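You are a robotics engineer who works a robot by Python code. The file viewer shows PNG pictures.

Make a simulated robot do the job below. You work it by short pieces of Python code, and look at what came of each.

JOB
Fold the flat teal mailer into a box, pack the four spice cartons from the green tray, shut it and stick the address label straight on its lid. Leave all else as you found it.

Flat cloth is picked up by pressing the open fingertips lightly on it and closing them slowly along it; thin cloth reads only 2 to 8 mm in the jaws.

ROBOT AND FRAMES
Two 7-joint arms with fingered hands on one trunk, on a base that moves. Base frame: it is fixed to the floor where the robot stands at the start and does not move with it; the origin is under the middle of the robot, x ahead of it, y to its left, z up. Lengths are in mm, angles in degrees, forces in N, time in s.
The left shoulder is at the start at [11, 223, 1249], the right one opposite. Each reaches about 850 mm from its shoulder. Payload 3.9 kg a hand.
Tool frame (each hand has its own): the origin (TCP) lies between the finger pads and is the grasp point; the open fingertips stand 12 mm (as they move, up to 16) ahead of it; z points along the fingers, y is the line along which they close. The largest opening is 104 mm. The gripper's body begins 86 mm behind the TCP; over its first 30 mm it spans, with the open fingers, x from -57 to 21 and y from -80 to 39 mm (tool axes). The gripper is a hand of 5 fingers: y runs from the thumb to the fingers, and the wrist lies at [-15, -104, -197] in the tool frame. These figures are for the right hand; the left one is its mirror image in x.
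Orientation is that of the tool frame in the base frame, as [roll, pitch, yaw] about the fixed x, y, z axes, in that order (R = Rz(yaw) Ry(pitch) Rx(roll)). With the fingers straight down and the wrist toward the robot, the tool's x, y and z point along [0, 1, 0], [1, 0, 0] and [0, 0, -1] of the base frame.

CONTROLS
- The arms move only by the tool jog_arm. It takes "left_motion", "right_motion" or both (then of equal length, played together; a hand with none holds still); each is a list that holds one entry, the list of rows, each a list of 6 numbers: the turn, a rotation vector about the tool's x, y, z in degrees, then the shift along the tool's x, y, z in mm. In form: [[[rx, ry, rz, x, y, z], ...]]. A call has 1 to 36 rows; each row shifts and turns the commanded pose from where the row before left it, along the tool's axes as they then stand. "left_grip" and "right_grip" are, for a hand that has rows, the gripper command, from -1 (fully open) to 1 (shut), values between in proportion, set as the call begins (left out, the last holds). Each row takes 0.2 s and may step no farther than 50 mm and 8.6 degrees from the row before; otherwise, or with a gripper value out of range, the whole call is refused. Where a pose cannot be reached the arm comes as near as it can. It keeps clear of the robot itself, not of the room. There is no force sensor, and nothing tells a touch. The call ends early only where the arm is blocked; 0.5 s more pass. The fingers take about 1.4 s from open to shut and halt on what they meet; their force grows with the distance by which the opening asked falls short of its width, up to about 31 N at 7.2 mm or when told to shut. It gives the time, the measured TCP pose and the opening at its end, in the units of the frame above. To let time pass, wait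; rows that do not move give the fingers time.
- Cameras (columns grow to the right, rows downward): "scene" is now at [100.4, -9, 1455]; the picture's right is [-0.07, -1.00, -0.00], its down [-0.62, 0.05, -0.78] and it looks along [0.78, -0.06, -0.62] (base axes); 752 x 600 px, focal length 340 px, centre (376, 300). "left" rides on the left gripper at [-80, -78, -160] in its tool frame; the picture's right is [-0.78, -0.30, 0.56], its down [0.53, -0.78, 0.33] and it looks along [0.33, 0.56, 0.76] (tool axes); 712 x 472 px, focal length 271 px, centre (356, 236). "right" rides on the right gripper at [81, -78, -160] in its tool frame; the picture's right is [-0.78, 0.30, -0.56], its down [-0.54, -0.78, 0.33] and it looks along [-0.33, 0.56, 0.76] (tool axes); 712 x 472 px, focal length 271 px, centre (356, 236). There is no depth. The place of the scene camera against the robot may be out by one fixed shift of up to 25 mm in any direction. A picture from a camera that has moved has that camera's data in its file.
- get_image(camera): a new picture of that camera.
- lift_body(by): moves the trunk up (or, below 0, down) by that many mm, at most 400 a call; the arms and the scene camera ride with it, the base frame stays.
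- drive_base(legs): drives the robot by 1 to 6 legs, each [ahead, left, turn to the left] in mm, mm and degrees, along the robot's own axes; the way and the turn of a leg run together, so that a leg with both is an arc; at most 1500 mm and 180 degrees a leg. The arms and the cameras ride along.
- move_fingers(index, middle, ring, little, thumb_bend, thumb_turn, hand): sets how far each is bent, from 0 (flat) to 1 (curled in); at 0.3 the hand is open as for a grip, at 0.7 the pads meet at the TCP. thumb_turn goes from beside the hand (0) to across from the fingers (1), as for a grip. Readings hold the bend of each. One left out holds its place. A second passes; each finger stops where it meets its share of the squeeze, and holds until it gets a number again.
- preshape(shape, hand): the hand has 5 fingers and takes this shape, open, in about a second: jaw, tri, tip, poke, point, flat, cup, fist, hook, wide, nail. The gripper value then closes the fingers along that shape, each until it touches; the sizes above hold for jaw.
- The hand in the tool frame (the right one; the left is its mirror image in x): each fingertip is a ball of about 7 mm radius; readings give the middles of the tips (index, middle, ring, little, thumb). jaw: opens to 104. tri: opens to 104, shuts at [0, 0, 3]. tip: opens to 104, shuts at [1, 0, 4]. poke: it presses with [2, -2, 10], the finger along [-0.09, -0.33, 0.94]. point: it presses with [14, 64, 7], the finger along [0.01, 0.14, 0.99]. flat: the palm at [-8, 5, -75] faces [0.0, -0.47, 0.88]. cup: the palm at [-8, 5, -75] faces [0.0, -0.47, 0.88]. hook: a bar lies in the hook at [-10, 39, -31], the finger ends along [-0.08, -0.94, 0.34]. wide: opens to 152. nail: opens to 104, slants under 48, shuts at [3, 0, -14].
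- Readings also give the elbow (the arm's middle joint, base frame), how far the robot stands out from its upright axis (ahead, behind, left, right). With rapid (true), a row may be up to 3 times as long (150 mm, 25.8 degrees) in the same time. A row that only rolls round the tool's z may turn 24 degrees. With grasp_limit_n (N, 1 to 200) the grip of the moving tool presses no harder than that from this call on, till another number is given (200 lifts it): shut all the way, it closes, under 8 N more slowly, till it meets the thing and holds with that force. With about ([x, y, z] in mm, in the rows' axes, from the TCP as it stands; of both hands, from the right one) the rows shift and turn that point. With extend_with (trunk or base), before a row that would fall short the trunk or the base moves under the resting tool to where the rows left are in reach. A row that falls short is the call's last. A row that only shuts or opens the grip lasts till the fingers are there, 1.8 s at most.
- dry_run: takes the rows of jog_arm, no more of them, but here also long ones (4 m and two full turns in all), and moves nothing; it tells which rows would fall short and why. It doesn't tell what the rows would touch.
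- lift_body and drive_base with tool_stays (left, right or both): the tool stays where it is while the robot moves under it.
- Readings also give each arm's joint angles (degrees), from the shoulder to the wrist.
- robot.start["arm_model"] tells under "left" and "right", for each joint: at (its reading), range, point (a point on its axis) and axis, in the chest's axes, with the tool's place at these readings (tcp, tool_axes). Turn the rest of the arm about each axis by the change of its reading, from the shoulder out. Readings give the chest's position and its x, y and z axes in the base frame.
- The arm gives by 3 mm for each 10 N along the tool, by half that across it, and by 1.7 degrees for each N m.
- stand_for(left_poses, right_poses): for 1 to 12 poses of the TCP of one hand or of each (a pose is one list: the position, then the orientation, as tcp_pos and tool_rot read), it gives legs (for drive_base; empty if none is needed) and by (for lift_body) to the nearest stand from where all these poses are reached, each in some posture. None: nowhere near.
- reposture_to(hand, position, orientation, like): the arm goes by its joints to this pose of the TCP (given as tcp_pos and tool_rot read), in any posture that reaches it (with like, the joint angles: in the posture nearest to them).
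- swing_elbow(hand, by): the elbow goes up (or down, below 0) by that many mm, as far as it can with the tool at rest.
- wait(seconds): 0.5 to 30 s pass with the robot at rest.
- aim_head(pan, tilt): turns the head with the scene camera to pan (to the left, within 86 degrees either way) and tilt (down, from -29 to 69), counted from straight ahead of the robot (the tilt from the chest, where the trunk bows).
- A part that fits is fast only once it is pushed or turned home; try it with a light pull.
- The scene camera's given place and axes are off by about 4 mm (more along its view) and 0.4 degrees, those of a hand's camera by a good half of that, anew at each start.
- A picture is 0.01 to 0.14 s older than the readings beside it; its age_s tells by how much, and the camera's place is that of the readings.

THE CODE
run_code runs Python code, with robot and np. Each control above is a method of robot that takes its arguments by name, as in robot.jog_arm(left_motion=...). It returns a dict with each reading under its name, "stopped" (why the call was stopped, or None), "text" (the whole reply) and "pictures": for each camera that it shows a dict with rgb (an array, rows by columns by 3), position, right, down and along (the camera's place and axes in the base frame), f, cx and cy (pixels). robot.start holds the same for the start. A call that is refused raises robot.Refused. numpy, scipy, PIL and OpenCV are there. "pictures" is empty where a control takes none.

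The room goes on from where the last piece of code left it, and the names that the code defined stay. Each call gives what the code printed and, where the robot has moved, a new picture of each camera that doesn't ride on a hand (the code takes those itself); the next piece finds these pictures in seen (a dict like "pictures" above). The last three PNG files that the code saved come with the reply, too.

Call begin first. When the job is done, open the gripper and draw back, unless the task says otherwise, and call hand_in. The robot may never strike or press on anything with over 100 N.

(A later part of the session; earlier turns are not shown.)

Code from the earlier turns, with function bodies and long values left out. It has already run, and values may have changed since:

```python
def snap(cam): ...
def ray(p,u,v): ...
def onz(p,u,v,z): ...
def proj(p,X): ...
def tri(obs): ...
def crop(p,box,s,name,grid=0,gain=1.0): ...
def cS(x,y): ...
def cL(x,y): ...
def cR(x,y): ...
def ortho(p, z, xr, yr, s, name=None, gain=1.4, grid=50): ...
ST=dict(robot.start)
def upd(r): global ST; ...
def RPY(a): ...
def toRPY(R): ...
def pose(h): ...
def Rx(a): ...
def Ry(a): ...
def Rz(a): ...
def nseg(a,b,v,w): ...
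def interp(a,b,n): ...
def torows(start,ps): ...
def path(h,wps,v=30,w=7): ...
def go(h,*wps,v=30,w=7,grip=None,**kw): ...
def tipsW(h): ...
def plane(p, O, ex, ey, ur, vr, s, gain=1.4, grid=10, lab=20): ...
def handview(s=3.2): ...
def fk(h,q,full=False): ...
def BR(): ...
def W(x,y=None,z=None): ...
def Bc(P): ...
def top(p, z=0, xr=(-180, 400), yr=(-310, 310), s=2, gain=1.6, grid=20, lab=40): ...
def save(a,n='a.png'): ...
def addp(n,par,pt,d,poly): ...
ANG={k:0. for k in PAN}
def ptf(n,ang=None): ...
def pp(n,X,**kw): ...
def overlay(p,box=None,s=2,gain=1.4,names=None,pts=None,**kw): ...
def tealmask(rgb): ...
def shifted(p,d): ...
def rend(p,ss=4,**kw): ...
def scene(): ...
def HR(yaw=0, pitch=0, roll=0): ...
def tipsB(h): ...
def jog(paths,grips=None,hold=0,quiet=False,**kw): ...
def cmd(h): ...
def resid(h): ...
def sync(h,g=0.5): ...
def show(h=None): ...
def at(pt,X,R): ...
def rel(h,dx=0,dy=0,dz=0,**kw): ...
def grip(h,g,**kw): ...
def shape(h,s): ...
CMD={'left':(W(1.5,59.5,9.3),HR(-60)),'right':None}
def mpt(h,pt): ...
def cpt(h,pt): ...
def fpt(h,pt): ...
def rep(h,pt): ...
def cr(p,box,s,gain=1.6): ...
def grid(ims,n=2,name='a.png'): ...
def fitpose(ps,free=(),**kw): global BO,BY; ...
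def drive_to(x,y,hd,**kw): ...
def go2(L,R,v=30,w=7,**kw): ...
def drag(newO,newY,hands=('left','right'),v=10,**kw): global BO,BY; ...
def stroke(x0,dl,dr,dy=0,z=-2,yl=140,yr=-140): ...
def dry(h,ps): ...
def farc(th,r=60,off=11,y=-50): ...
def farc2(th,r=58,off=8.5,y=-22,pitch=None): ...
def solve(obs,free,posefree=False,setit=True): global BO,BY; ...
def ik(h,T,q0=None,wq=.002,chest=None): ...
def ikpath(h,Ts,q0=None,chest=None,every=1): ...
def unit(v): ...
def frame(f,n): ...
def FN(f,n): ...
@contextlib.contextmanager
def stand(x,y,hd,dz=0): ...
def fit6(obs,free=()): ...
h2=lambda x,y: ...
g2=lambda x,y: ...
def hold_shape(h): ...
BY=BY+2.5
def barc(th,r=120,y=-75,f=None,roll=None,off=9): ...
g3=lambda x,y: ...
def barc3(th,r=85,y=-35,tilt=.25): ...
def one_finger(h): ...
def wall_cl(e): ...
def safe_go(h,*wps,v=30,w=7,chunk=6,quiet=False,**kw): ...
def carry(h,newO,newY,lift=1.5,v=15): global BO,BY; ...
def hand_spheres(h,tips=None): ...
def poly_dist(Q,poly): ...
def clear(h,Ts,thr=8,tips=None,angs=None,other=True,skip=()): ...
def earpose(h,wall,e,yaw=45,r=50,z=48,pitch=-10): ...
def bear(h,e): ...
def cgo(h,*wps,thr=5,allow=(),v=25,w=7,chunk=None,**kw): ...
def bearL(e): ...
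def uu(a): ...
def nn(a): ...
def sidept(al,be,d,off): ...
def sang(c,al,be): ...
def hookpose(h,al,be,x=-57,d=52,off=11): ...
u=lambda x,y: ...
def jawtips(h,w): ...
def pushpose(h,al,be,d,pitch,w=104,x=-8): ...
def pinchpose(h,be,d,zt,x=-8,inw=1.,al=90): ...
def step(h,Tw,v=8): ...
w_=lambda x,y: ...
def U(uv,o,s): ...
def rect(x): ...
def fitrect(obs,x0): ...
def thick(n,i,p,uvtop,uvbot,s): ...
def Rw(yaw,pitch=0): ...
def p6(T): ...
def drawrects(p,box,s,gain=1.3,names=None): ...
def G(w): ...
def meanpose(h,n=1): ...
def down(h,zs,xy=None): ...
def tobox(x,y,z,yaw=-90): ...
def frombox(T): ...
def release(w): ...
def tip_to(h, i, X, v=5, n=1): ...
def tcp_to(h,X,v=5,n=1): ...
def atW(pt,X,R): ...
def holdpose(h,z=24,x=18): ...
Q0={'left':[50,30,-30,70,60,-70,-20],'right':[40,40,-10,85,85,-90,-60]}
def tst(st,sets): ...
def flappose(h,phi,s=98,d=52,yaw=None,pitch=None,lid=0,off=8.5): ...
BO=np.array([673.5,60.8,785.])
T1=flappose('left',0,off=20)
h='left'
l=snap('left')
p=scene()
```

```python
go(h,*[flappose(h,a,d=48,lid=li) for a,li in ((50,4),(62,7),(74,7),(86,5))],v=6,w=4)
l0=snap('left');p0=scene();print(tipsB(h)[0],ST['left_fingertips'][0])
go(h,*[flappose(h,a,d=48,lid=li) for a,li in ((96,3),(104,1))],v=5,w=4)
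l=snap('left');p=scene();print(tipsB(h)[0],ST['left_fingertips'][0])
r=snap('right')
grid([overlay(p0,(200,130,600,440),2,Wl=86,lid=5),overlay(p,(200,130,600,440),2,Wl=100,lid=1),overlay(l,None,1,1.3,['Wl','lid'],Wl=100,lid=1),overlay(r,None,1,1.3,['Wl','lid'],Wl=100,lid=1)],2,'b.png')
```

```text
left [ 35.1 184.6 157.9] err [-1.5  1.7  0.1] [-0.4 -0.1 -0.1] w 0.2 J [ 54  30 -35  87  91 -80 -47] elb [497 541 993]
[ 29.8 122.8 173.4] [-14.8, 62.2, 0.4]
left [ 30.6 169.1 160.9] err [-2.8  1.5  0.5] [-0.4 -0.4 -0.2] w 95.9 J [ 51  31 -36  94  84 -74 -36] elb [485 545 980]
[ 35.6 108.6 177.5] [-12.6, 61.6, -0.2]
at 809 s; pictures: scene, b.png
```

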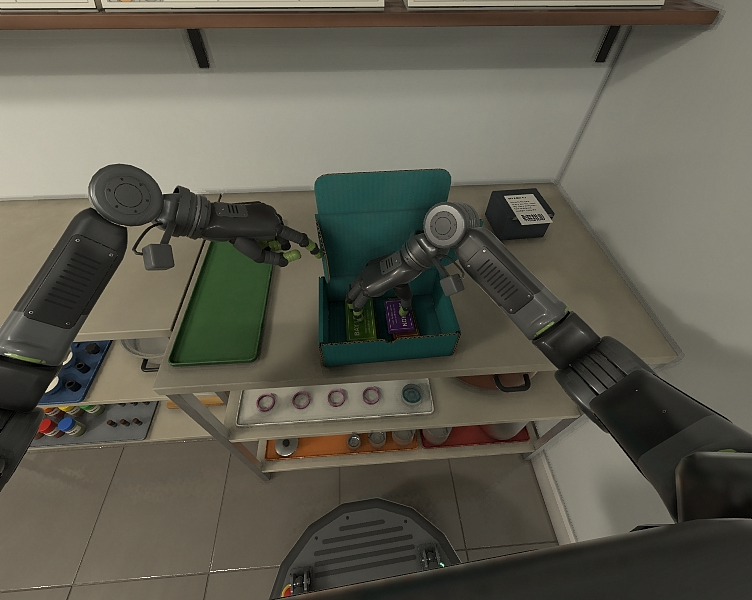

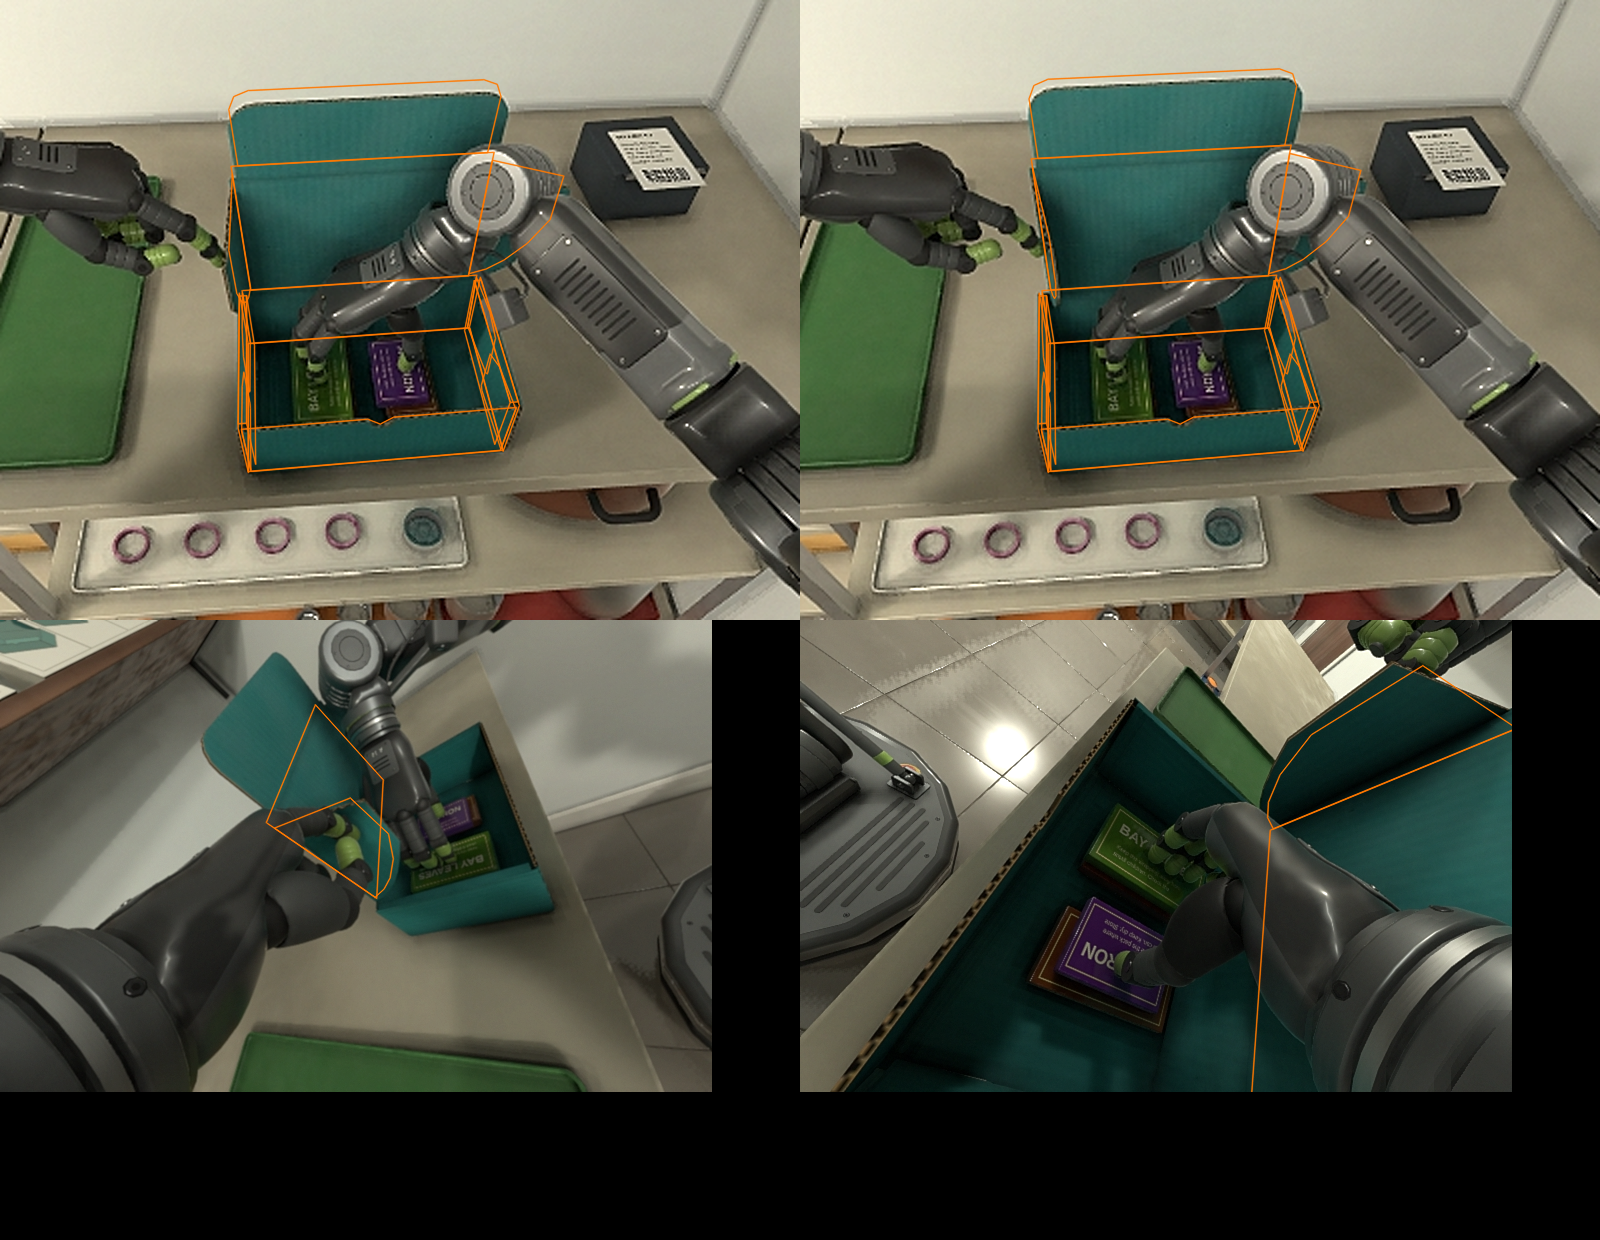

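```python
go(h,*[flappose(h,a,d=48,lid=0) for a in (85,65,45)],v=8,w=4)
go(h,cmd(h)[0]+BR()@[0,30,40],v=15)
l=snap('left');p=scene();r=snap('right')
ANG['Wl']=58
b0=BO.copy();y0=BY
fitpose([p],free=('Wl','lid'))
grid([overlay(p,(200,130,600,440),2),overlay(l,None,1,1.3,['Wl','lid']),overlay(r,None,1,1.3,['Wl','lid'])],2,'b.png')
```

```text
left [ 75.4 209.5 168.1] err [-1.1 -0.9  0.8] [-0.1 -0.1  0.4] w 0.1 J [ 66  24 -40  66  92 -92 -62] elb [ 533  502 1035]
left [ 74.4 241.2 207.3] err [-2.   0.8  0. ] [-0.2 -0.1 -0. ] w 0.1 J [ 70  27 -38  65  94 -97 -62] elb [ 539  514 1058]
fit [665.8  61.  785. ] -5.24 {'Wl': np.float64(66.8), 'lid': np.float64(2.0)} 1590
at 813 s; pictures: scene, b.png
```

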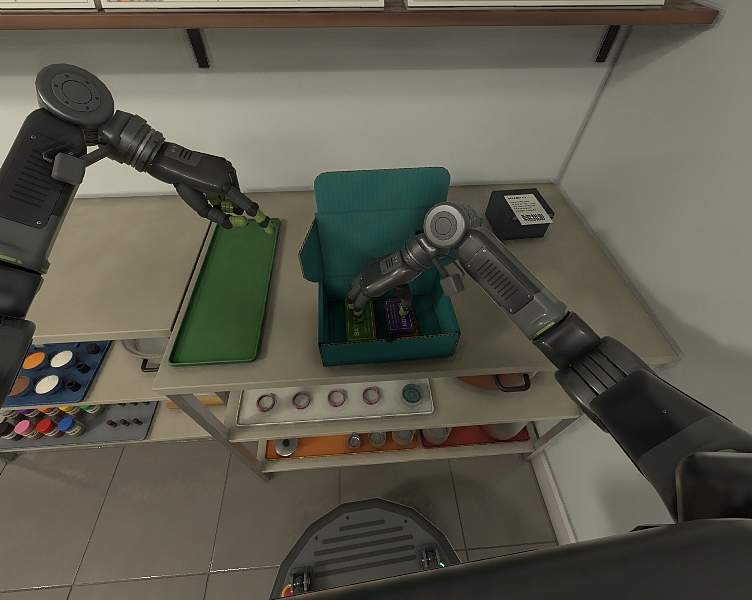

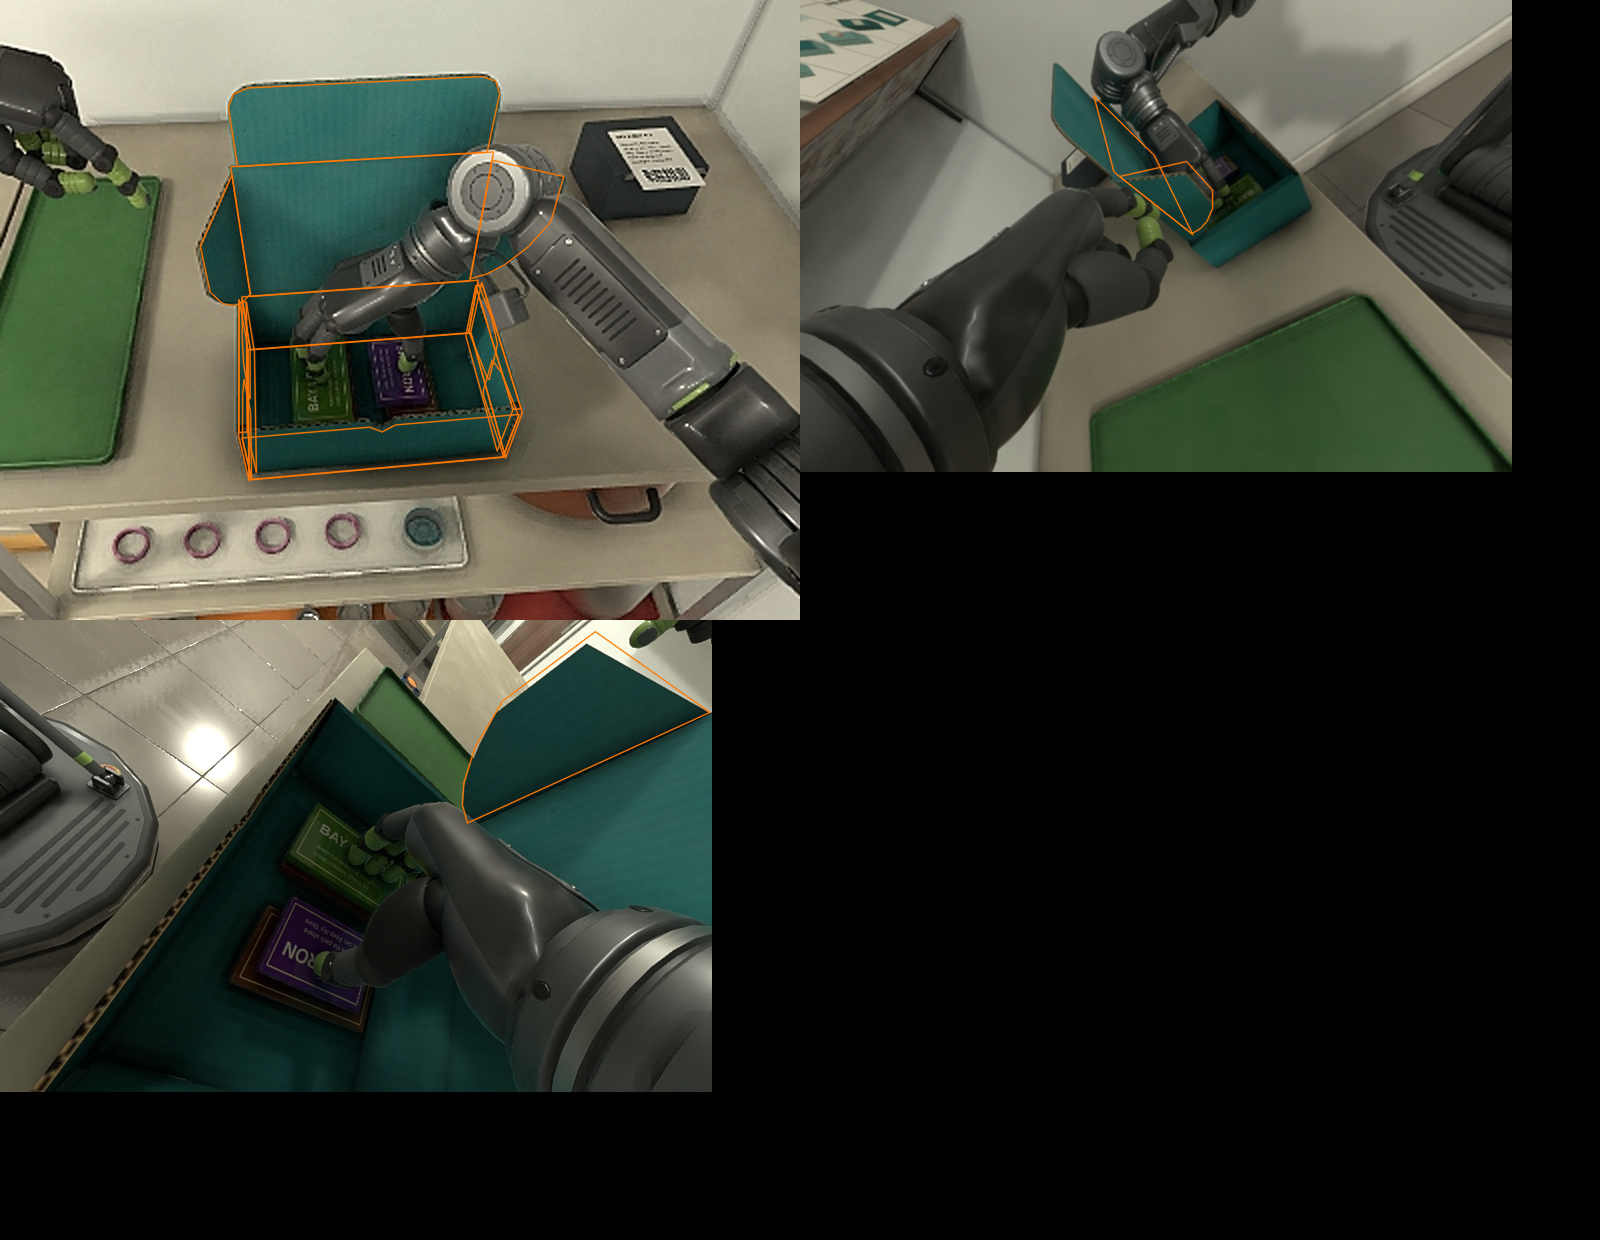

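```python
BO=b0;BY=y0;ANG.update(Wl=61,lid=4)
go('right',W(11,4,45),v=8,quiet=True)
cgo('right',W(0,3,70),W(-10,0,135),(W(-20,-230,200),HR(88)),v=25,thr=2)
shape('right','point');shape('left','jaw')
cgo('left',(W(-70,250,215),HR(-85)),(W(-75,120,160),HR(-85)),W(-25,10,140),v=25,thr=4)
grip('left',G(70));upd(robot.wait(seconds=.5))
for x in (0,6,12):
    clear('left',[(W(x,3,31),HR(-90))],thr=10)
    clear('left',[(W(x,3,31),HR(-80))],thr=10)
p=scene();save(overlay(p,(200,130,600,440),3),'a.png')
```

```text
right [ -21.4 -229.9  198.9] err [-1.4  0.1 -1.1] [ 0.3 -0.   0.1] w 70.0 J [  50   54  -21   93   99 -102  -55] elb [ 368 -320 1035]
left [-25.8  10.2 138.3] err [-0.8  0.2 -1.7] [-0.2 -0.   0.1] w 99.1 J [ 61  11 -54  92  71 -81 -22] elb [ 538  428 1002]
left [-25.8  10.1 138.3] err [-0.8  0.1 -1.7] [-0.2 -0.   0.1] w 67.9 J [ 61  11 -54  92  71 -81 -22] elb [ 538  428 1002]
left 1 poses: wrist-Wl -6@0
left 1 poses: wrist-Wl 4@0
left 1 poses: wrist-lid 10@0, wrist-T 9@0, wrist-Wl -9@0
left 1 poses: wrist-Wl 0@0
left 1 poses: wrist-lid 4@0, wrist-T 3@0, wrist-Wl -12@0
left 1 poses: little-B 8@0, palm-lid 8@0, little-lid 7@0, wrist-Wl -3@0
at 828 s; pictures: scene, a.png
```

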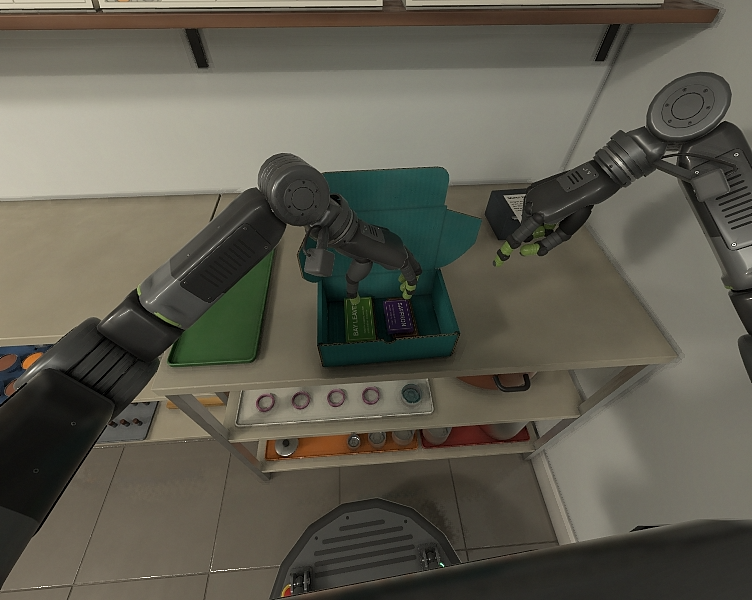

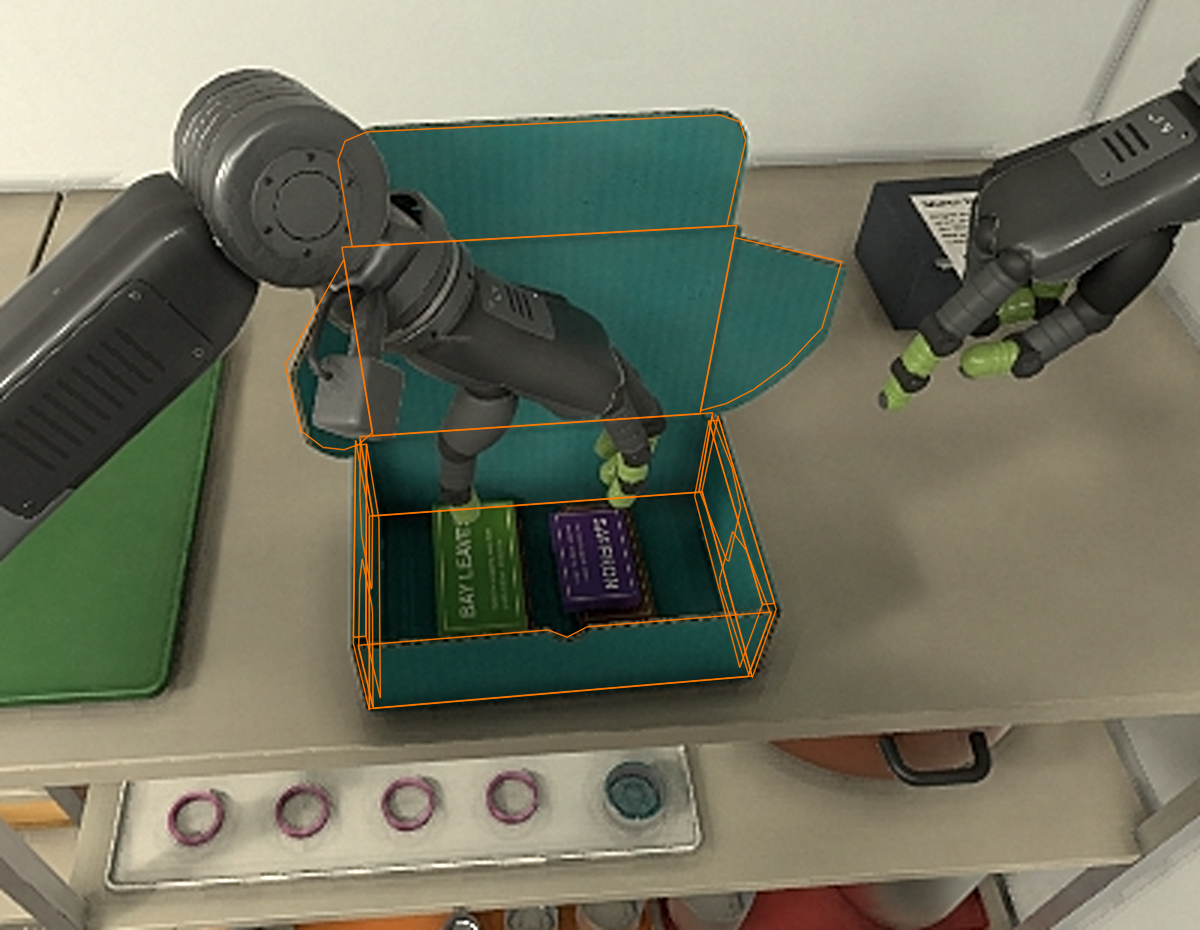

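```python
cgo('left',(W(-10,5,120),HR(-66)),W(4,3,70),W(4,3,42),v=15,thr=4)
go('left',W(4,3,32),W(4,3,24.5),v=5)
h='right'
T1=flappose(h,0,off=22,lid=2)
cgo(h,(T1[0]+BR()@[-60,-55,60],T1[1]),(T1[0]+BR()@[0,-35,55],T1[1]),(T1[0]+BR()@[0,0,50],T1[1]),T1,v=20)
r=snap('right');p=scene()
grid([overlay(r,None,1,1.3,['Wr','lid']),overlay(p,(200,130,600,440),2)],2,'b.png')
```

```text
left [ 3.4  1.5 40.5] err [-0.6 -1.5 -1.5] [-0.   0.1 -0.1] w 70.6 J [ 53  10 -59  87  54 -68  -9] elb [506 422 956]
left [ 1.8 -0.4 30.8] err [-2.2 -3.4  6.3] [ 0.1  0.1 -0.1] w 69.9 J [ 52  10 -59  86  53 -68 -10] elb [507 421 956]
right [ 123.4 -224.1  172.7] err [ 0.5 -1.1 -0.8] [ 0.1  0.1 -0.1] w 95.8 J [  77   34  -42   43   90 -102  -83] elb [ 490 -236 1095]
at 837 s; pictures: scene, b.png
```

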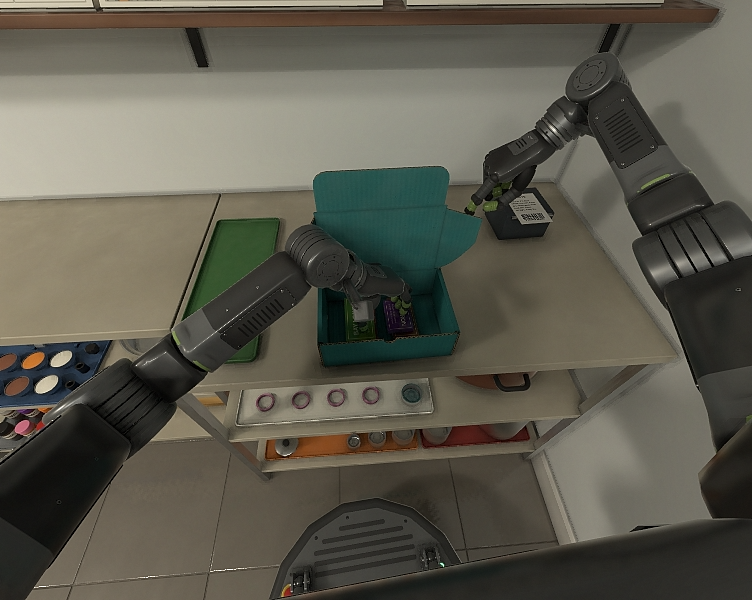

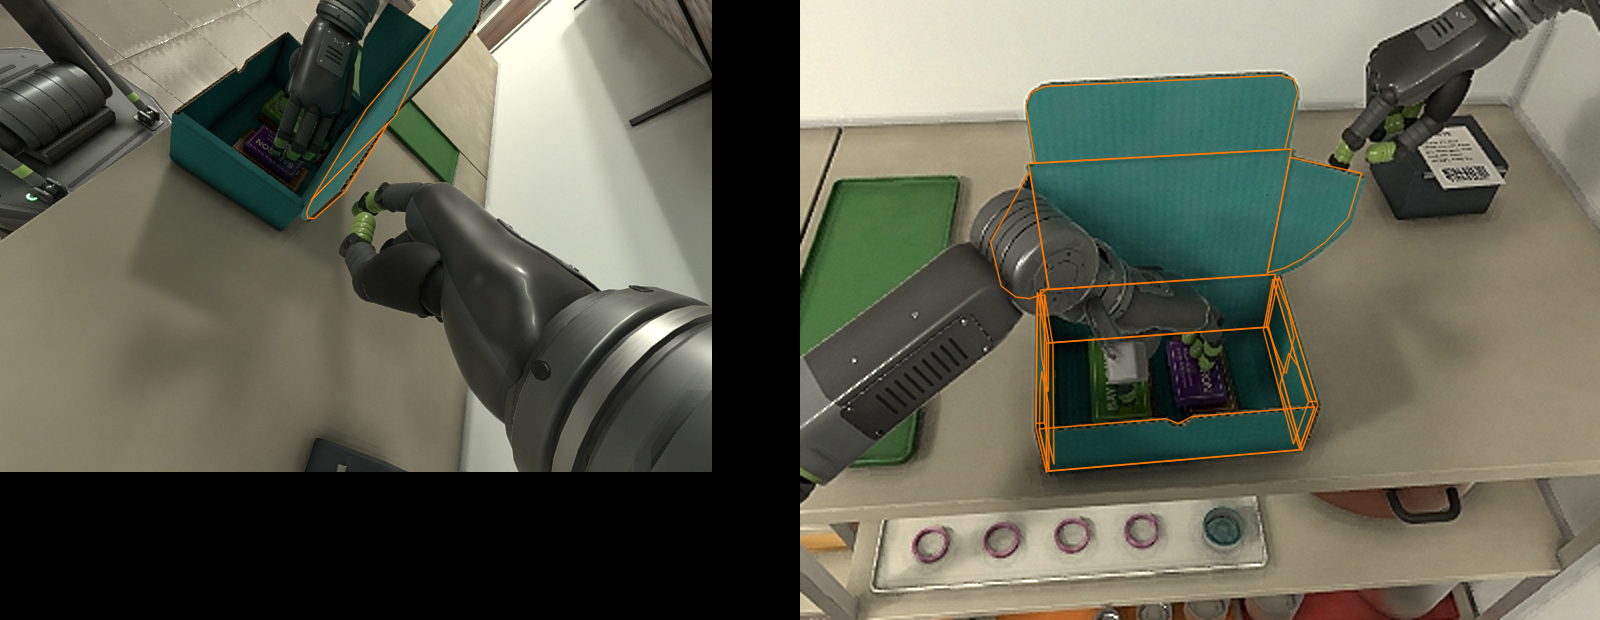

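```python
safe_go(h,*[flappose(h,a,d=d,lid=li) for a,d,li in ((0,52,4),(12,52,4),(24,52,5),(36,51,6),(48,50,8),(62,48,11),(76,48,11))],v=6,w=4,chunk=12)
r=snap('right');p=scene();l=snap('left');print(tipsB(h)[0])
k=dict(Wr=70,lid=13)
grid([overlay(r,None,1,1.3,['Wr','lid'],**k),overlay(p,(200,130,600,440),2,**k),overlay(l,None,1,1.5,['Wr','lid'],**k)],2,'b.png')
```

```text
right [  33.3 -191.4  154. ] err [ 0.9 -0.3 -0.2] [-0.1  0.2 -0.3] w 0.1 J [ 51  51 -31  81 106 -86 -63] elb [ 382 -305 1030]
[  26.7 -128.   168.3]
at 842 s; pictures: scene, b.png
```

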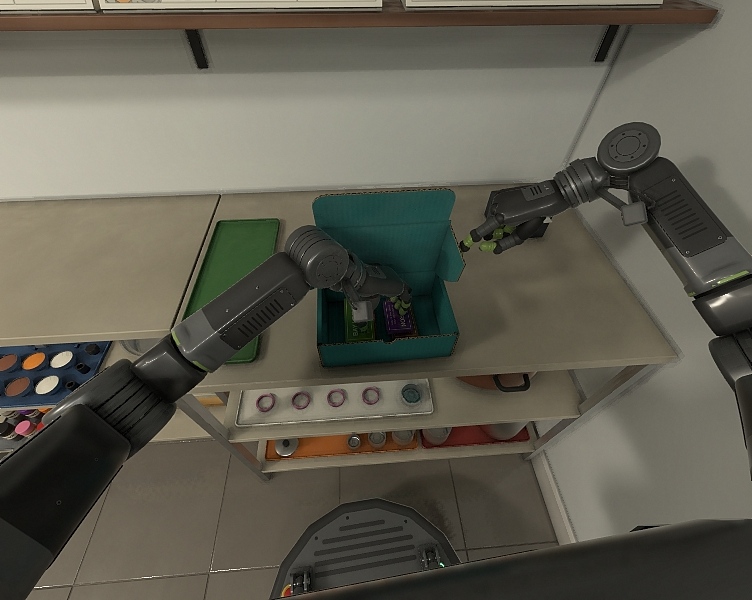

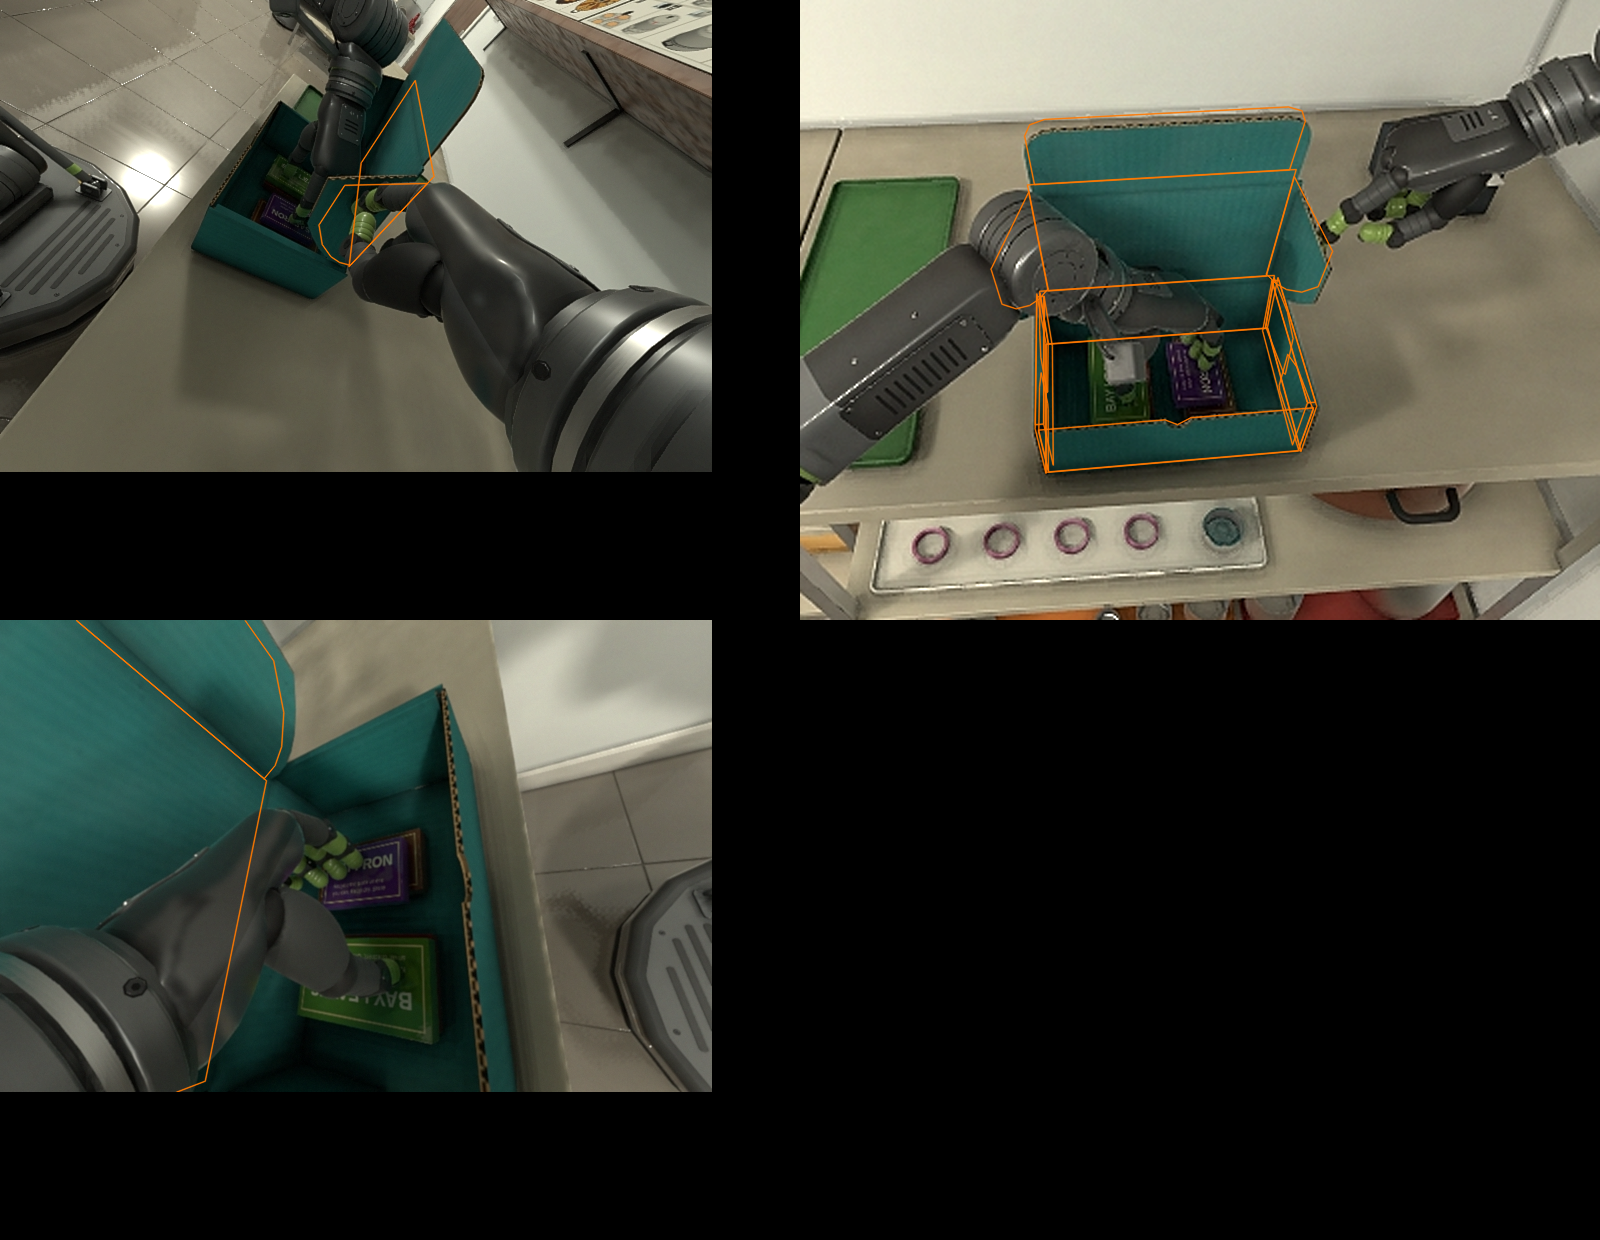

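```python
safe_go(h,*[flappose(h,a,d=d,lid=li) for a,d,li in ((86,46,9),(96,46,6),(104,46,4))],v=5,w=4,chunk=12)
p0=scene();l0=snap('left');print(tipsB(h)[0])
safe_go(h,*[flappose(h,a,d=48,lid=3) for a in (85,65,45)],v=8,w=4,chunk=12)
safe_go(h,cmd(h)[0]+BR()@[-10,-20,40],v=15)
r=snap('right');p=scene();l=snap('left')
k=dict(Wr=100,lid=8);k2=dict(Wr=60,lid=5)
grid([overlay(p0,(200,130,600,440),2,**k),overlay(p,(200,130,600,440),2,**k2),overlay(l0,None,1,1.5,['Wr','lid'],**k),overlay(r,None,1,1.3,['Wr','lid'],**k2)],2,'b.png')
```

```text
right [  29.6 -170.   157. ] err [-0.6 -2.  -1. ] [0.2 0.  0.1] w 96.0 J [ 45  54 -30  92 104 -74 -51] elb [ 356 -316 1023]
[  33.8 -109.1  173.4]
right [  74.4 -211.6  166.2] err [ 3.2 -1.2  0.2] [-0.   0.3  0.1] w 96.0 J [ 65  43 -38  62 101 -99 -75] elb [ 440 -274 1059]
right [  62.6 -230.3  206. ] err [ 1.3  0.1 -0. ] [-0.   0.3  0.1] w 96.0 J [  68   45  -36   63  103 -103  -72] elb [ 439 -287 1073]
at 848 s; pictures: scene, b.png
```

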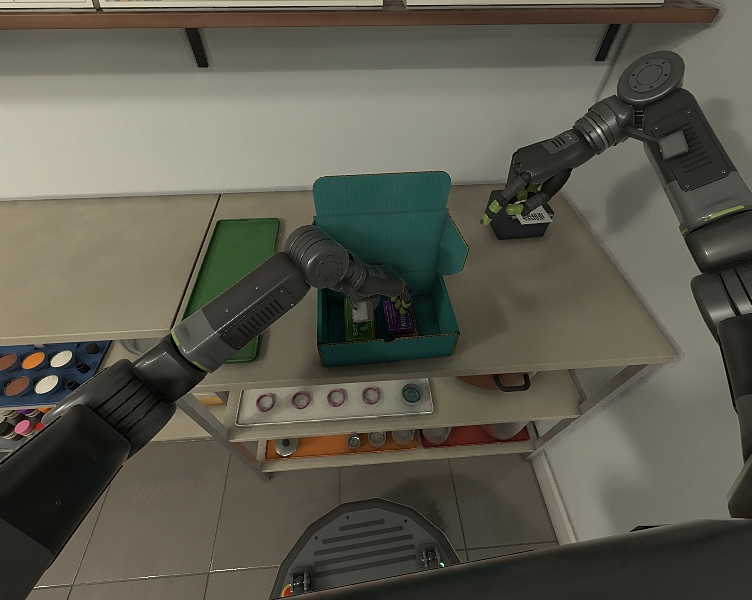

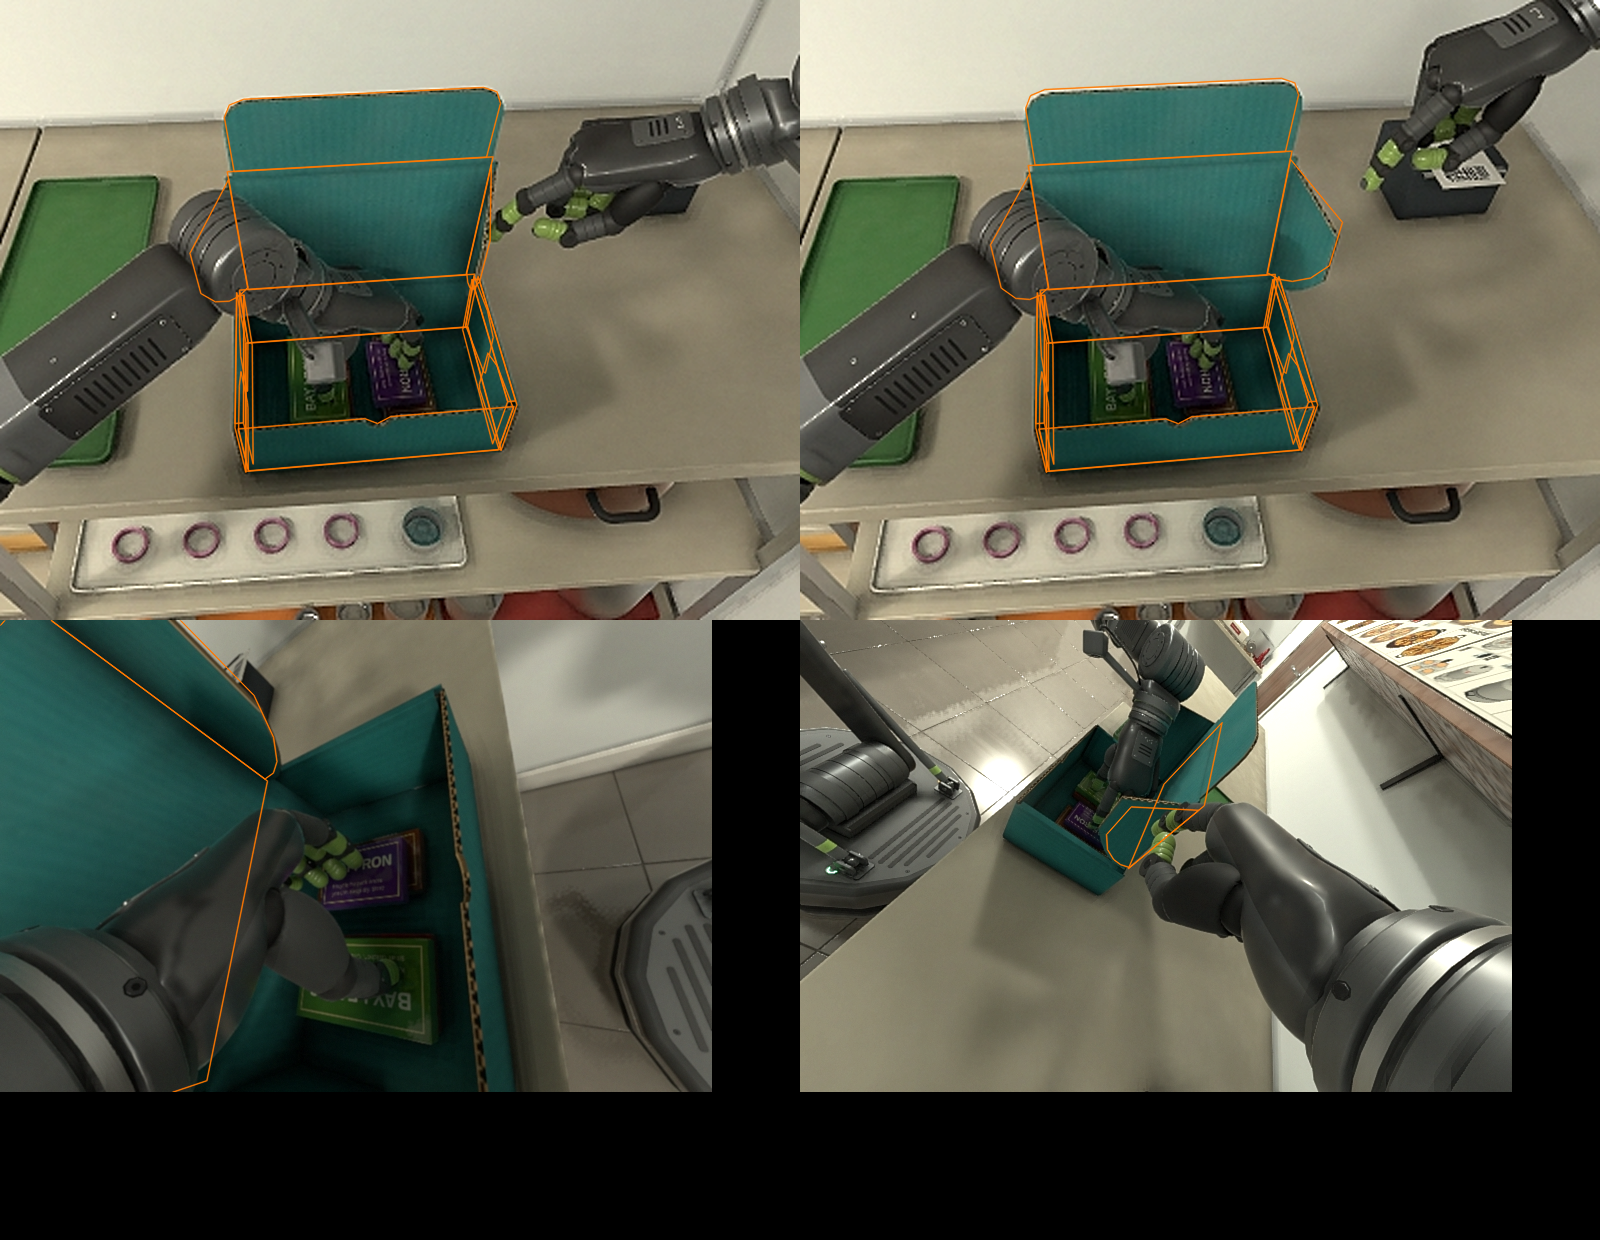

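```python
ANG.update(Wr=63,lid=6.5)
go('left',W(2,3,45),v=8,quiet=True)
cgo('left',W(-10,3,80),W(-30,5,130),v=20,thr=2)
shape('left','tri');shape('right','tri')
cgo('left',(W(-70,116,130),HR(-80)),v=20,thr=3)
grip('left',G(36));upd(robot.wait(seconds=.5))
for x,yw in ((-45,-90),(-52,-90),(-52,-84)):
    clear('left',[(W(x,116,z),HR(yw)) for z in (120,100,80,62)],thr=10)
def tuckpose(T,lid,pitch,t=49,y=-10): return at([0,0,3.5],pp('T',[300+t,y,0],T=T,lid=lid),HR(0,pitch))
KT=[(5,6.5,8),(20,7,35),(35,7,50),(50,6,62),(65,6,72),(80,5,80),(95,5,86),(105,5,92)]
ikpath('right',[tuckpose(*k) for k in KT],q0=Q0['right'])
TT=np.array([[8.5,8,4],[-8.5,8,4],[-25,-7,-55],[-36,-8,-62],[0,-8,3]])
for k in KT: clear('right',[tuckpose(*k)],tips=TT,angs=[dict(T=k[0],lid=k[1])],other=False)
p=scene();save(overlay(p,(200,130,600,440),3),'a.png')
```

```text
left [-32.4   5.3 130.9] err [-2.4  0.3  0.9] [0.1 0.1 0.1] w 72.3 J [ 59  12 -56 101  57 -80   2] elb [527 437 985]
left [-72.3 117.  130.8] err [-2.3  1.   0.8] [-0.1  0.1  0.1] w 95.3 J [ 54  30 -49 112  75 -82 -17] elb [489 535 985]
left [-72.1 116.6 130.8] err [-2.1  0.6  0.8] [-0.   0.2  0.2] w 36.0 J [ 54  30 -49 112  74 -82 -17] elb [495 534 986]
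left 4 poses: palm-Wl 4@2, ring-Sl 9@3, ring-Pl 8@3, ring-Il 8@3
left 4 poses: index-F 10@3, ring-Sl 9@3, ring-Pl 8@3, ring-Il 8@3
left 4 poses: ring-Sl 8@3, ring-Pl 8@3, ring-Il 8@3
0 [  65   16  -37  108   23 -112   44] e0.0 elb [ 509 -145 1025] wrist [-62 -25 456]
1 [ 54  24 -48 127  -2 -97  53] e0.0 elb [ 463 -186  978] wrist [-146  -25  373]
2 [ 47  29 -56 132 -23 -87  60] e0.0 elb [ 428 -206  955] wrist [-177  -25  311]
3 [ 41  32 -62 130 -42 -79  69] e0.0 elb [ 401 -220  941] wrist [-188  -25  256]
4 [ 38  34 -67 126 -60 -76  80] e0.0 elb [ 383 -227  933] wrist [-192  -25  206]
5 [ 36  34 -71 120 -73 -75  90] e0.0 elb [ 377 -228  929] wrist [-185  -25  164]
6 [ 36  34 -74 114 -83 -77  98] e0.0 elb [ 375 -225  925] wrist [-177  -25  129]
7 [ 36  33 -76 107 -91 -80 105] e0.0 elb [ 378 -219  923] wrist [-165  -25   99]
right 1 poses: thumb-T -2@0, middle-T 0@0, index-T 0@0, ring-T 5@0
right 1 poses: thumb-T -3@0, middle-T 1@0, index-T 1@0, ring-T 5@0
right 1 poses: thumb-T -3@0, middle-T 1@0, index-T 1@0, ring-T 5@0
right 1 poses: thumb-T -4@0, middle-T 2@0, index-T 2@0, ring-T 4@0
right 1 poses: thumb-T -4@0, middle-T 2@0, index-T 2@0, ring-T 4@0
right 1 poses: thumb-T -4@0, middle-T 2@0, index-T 2@0, ring-T 4@0
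right 1 poses: thumb-T -4@0, middle-T 2@0, index-T 2@0, ring-T 5@0
right 1 poses: thumb-T -4@0, middle-T 2@0, index-T 2@0, ring-T 6@0
at 858 s; pictures: scene, a.png
```

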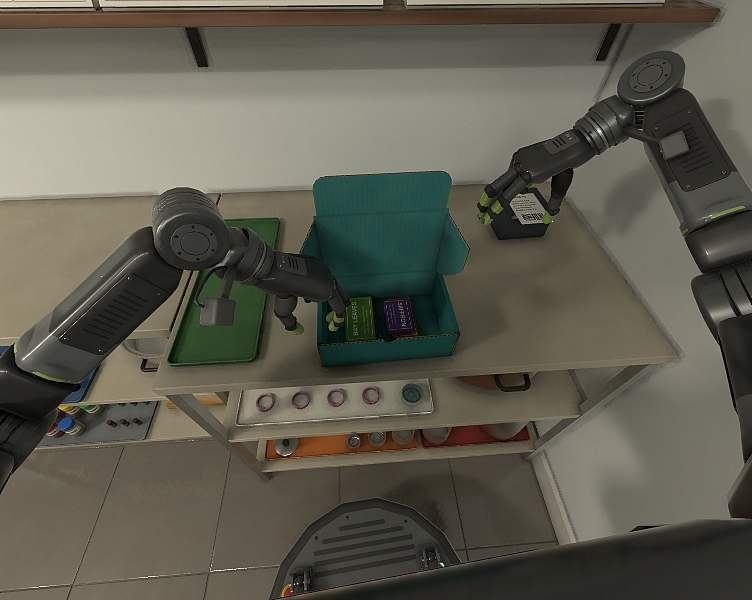

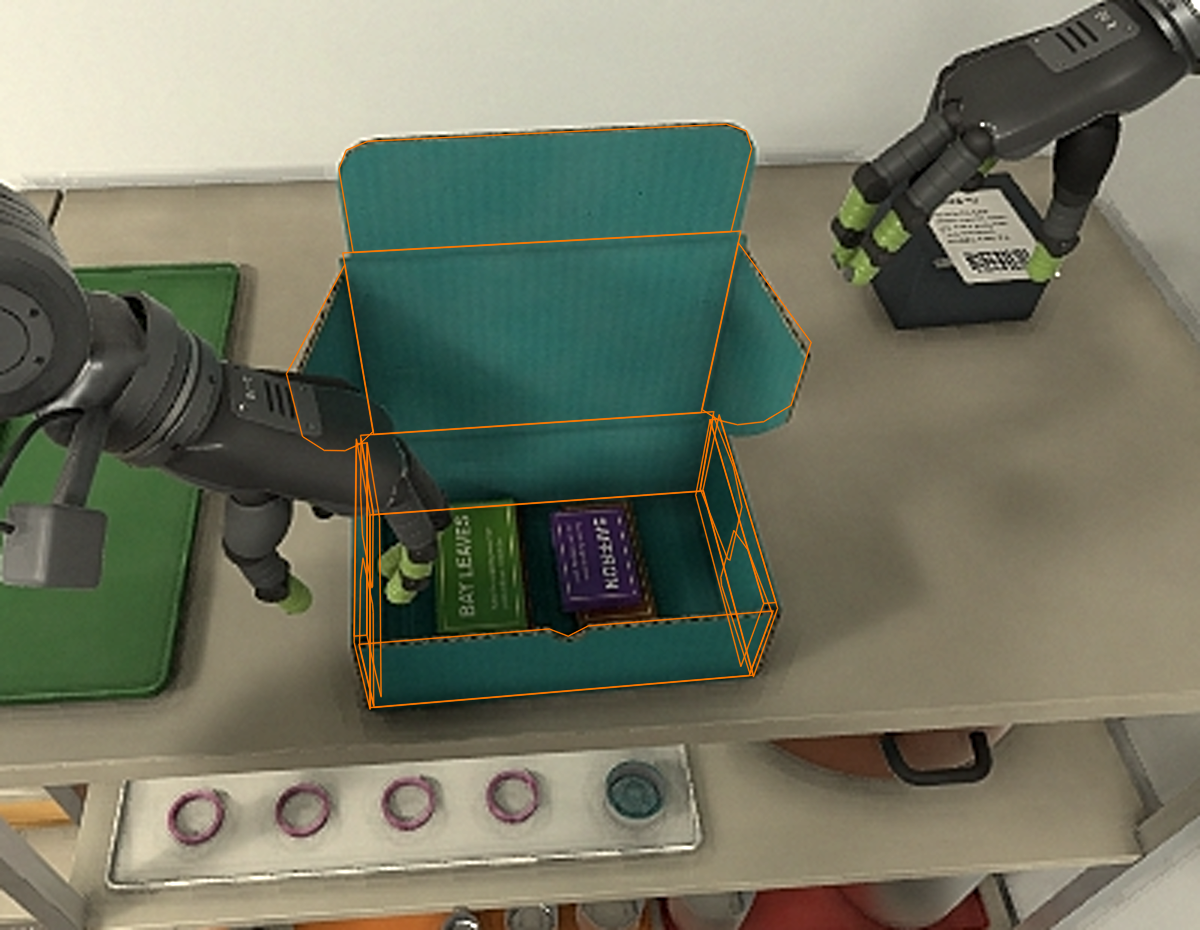

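```python
cgo('left',(W(-48,116,110),HR(-88)),W(-48,116,62),v=12,thr=3)
grip('left',1);upd(robot.wait(seconds=.5))
h='right'
T1=tuckpose(5,6.5,14)
up=T1[1]@[0,0,-1]
cgo(h,(W(20,-210,300),HR(55,10)),(W(40,-100,345),HR(20,14)),(T1[0]+up*60,T1[1]),v=25)
grip(h,G(50));upd(robot.wait(seconds=.5))
r=snap('right');p=scene();l=snap('left')
grid([overlay(r,None,1,1.3,['T','lid']),overlay(p,(200,100,600,440),2),overlay(l,None,1,1.5,['T','lid','B'])],2,'b.png')
```

```text
left [-50.6 113.8  58. ] err [-2.6 -2.2 -4. ] [0.2 0.2 0.3] w 36.4 J [ 50  28 -53 100  75 -77 -35] elb [483 522 965]
left [-51.2 114.2  57.9] err [-3.2 -1.8 -4.1] [0.2 0.1 0.3] w 2.1 J [ 50  28 -53 100  75 -76 -35] elb [483 523 963]
right [ 54.3  -8.8 332. ] err [ 1.2  1.2 -1.9] [ 0.1  0.1 -0. ] w 94.9 J [  84   28  -55  113   41 -106   63] elb [ 514 -204 1125]
right [ 53.7  -9.2 333.2] err [ 0.7  0.8 -0.7] [ 0.1  0.1 -0. ] w 50.1 J [  84   28  -55  113   41 -107   63] elb [ 514 -204 1125]
at 876 s; pictures: scene, b.png
```

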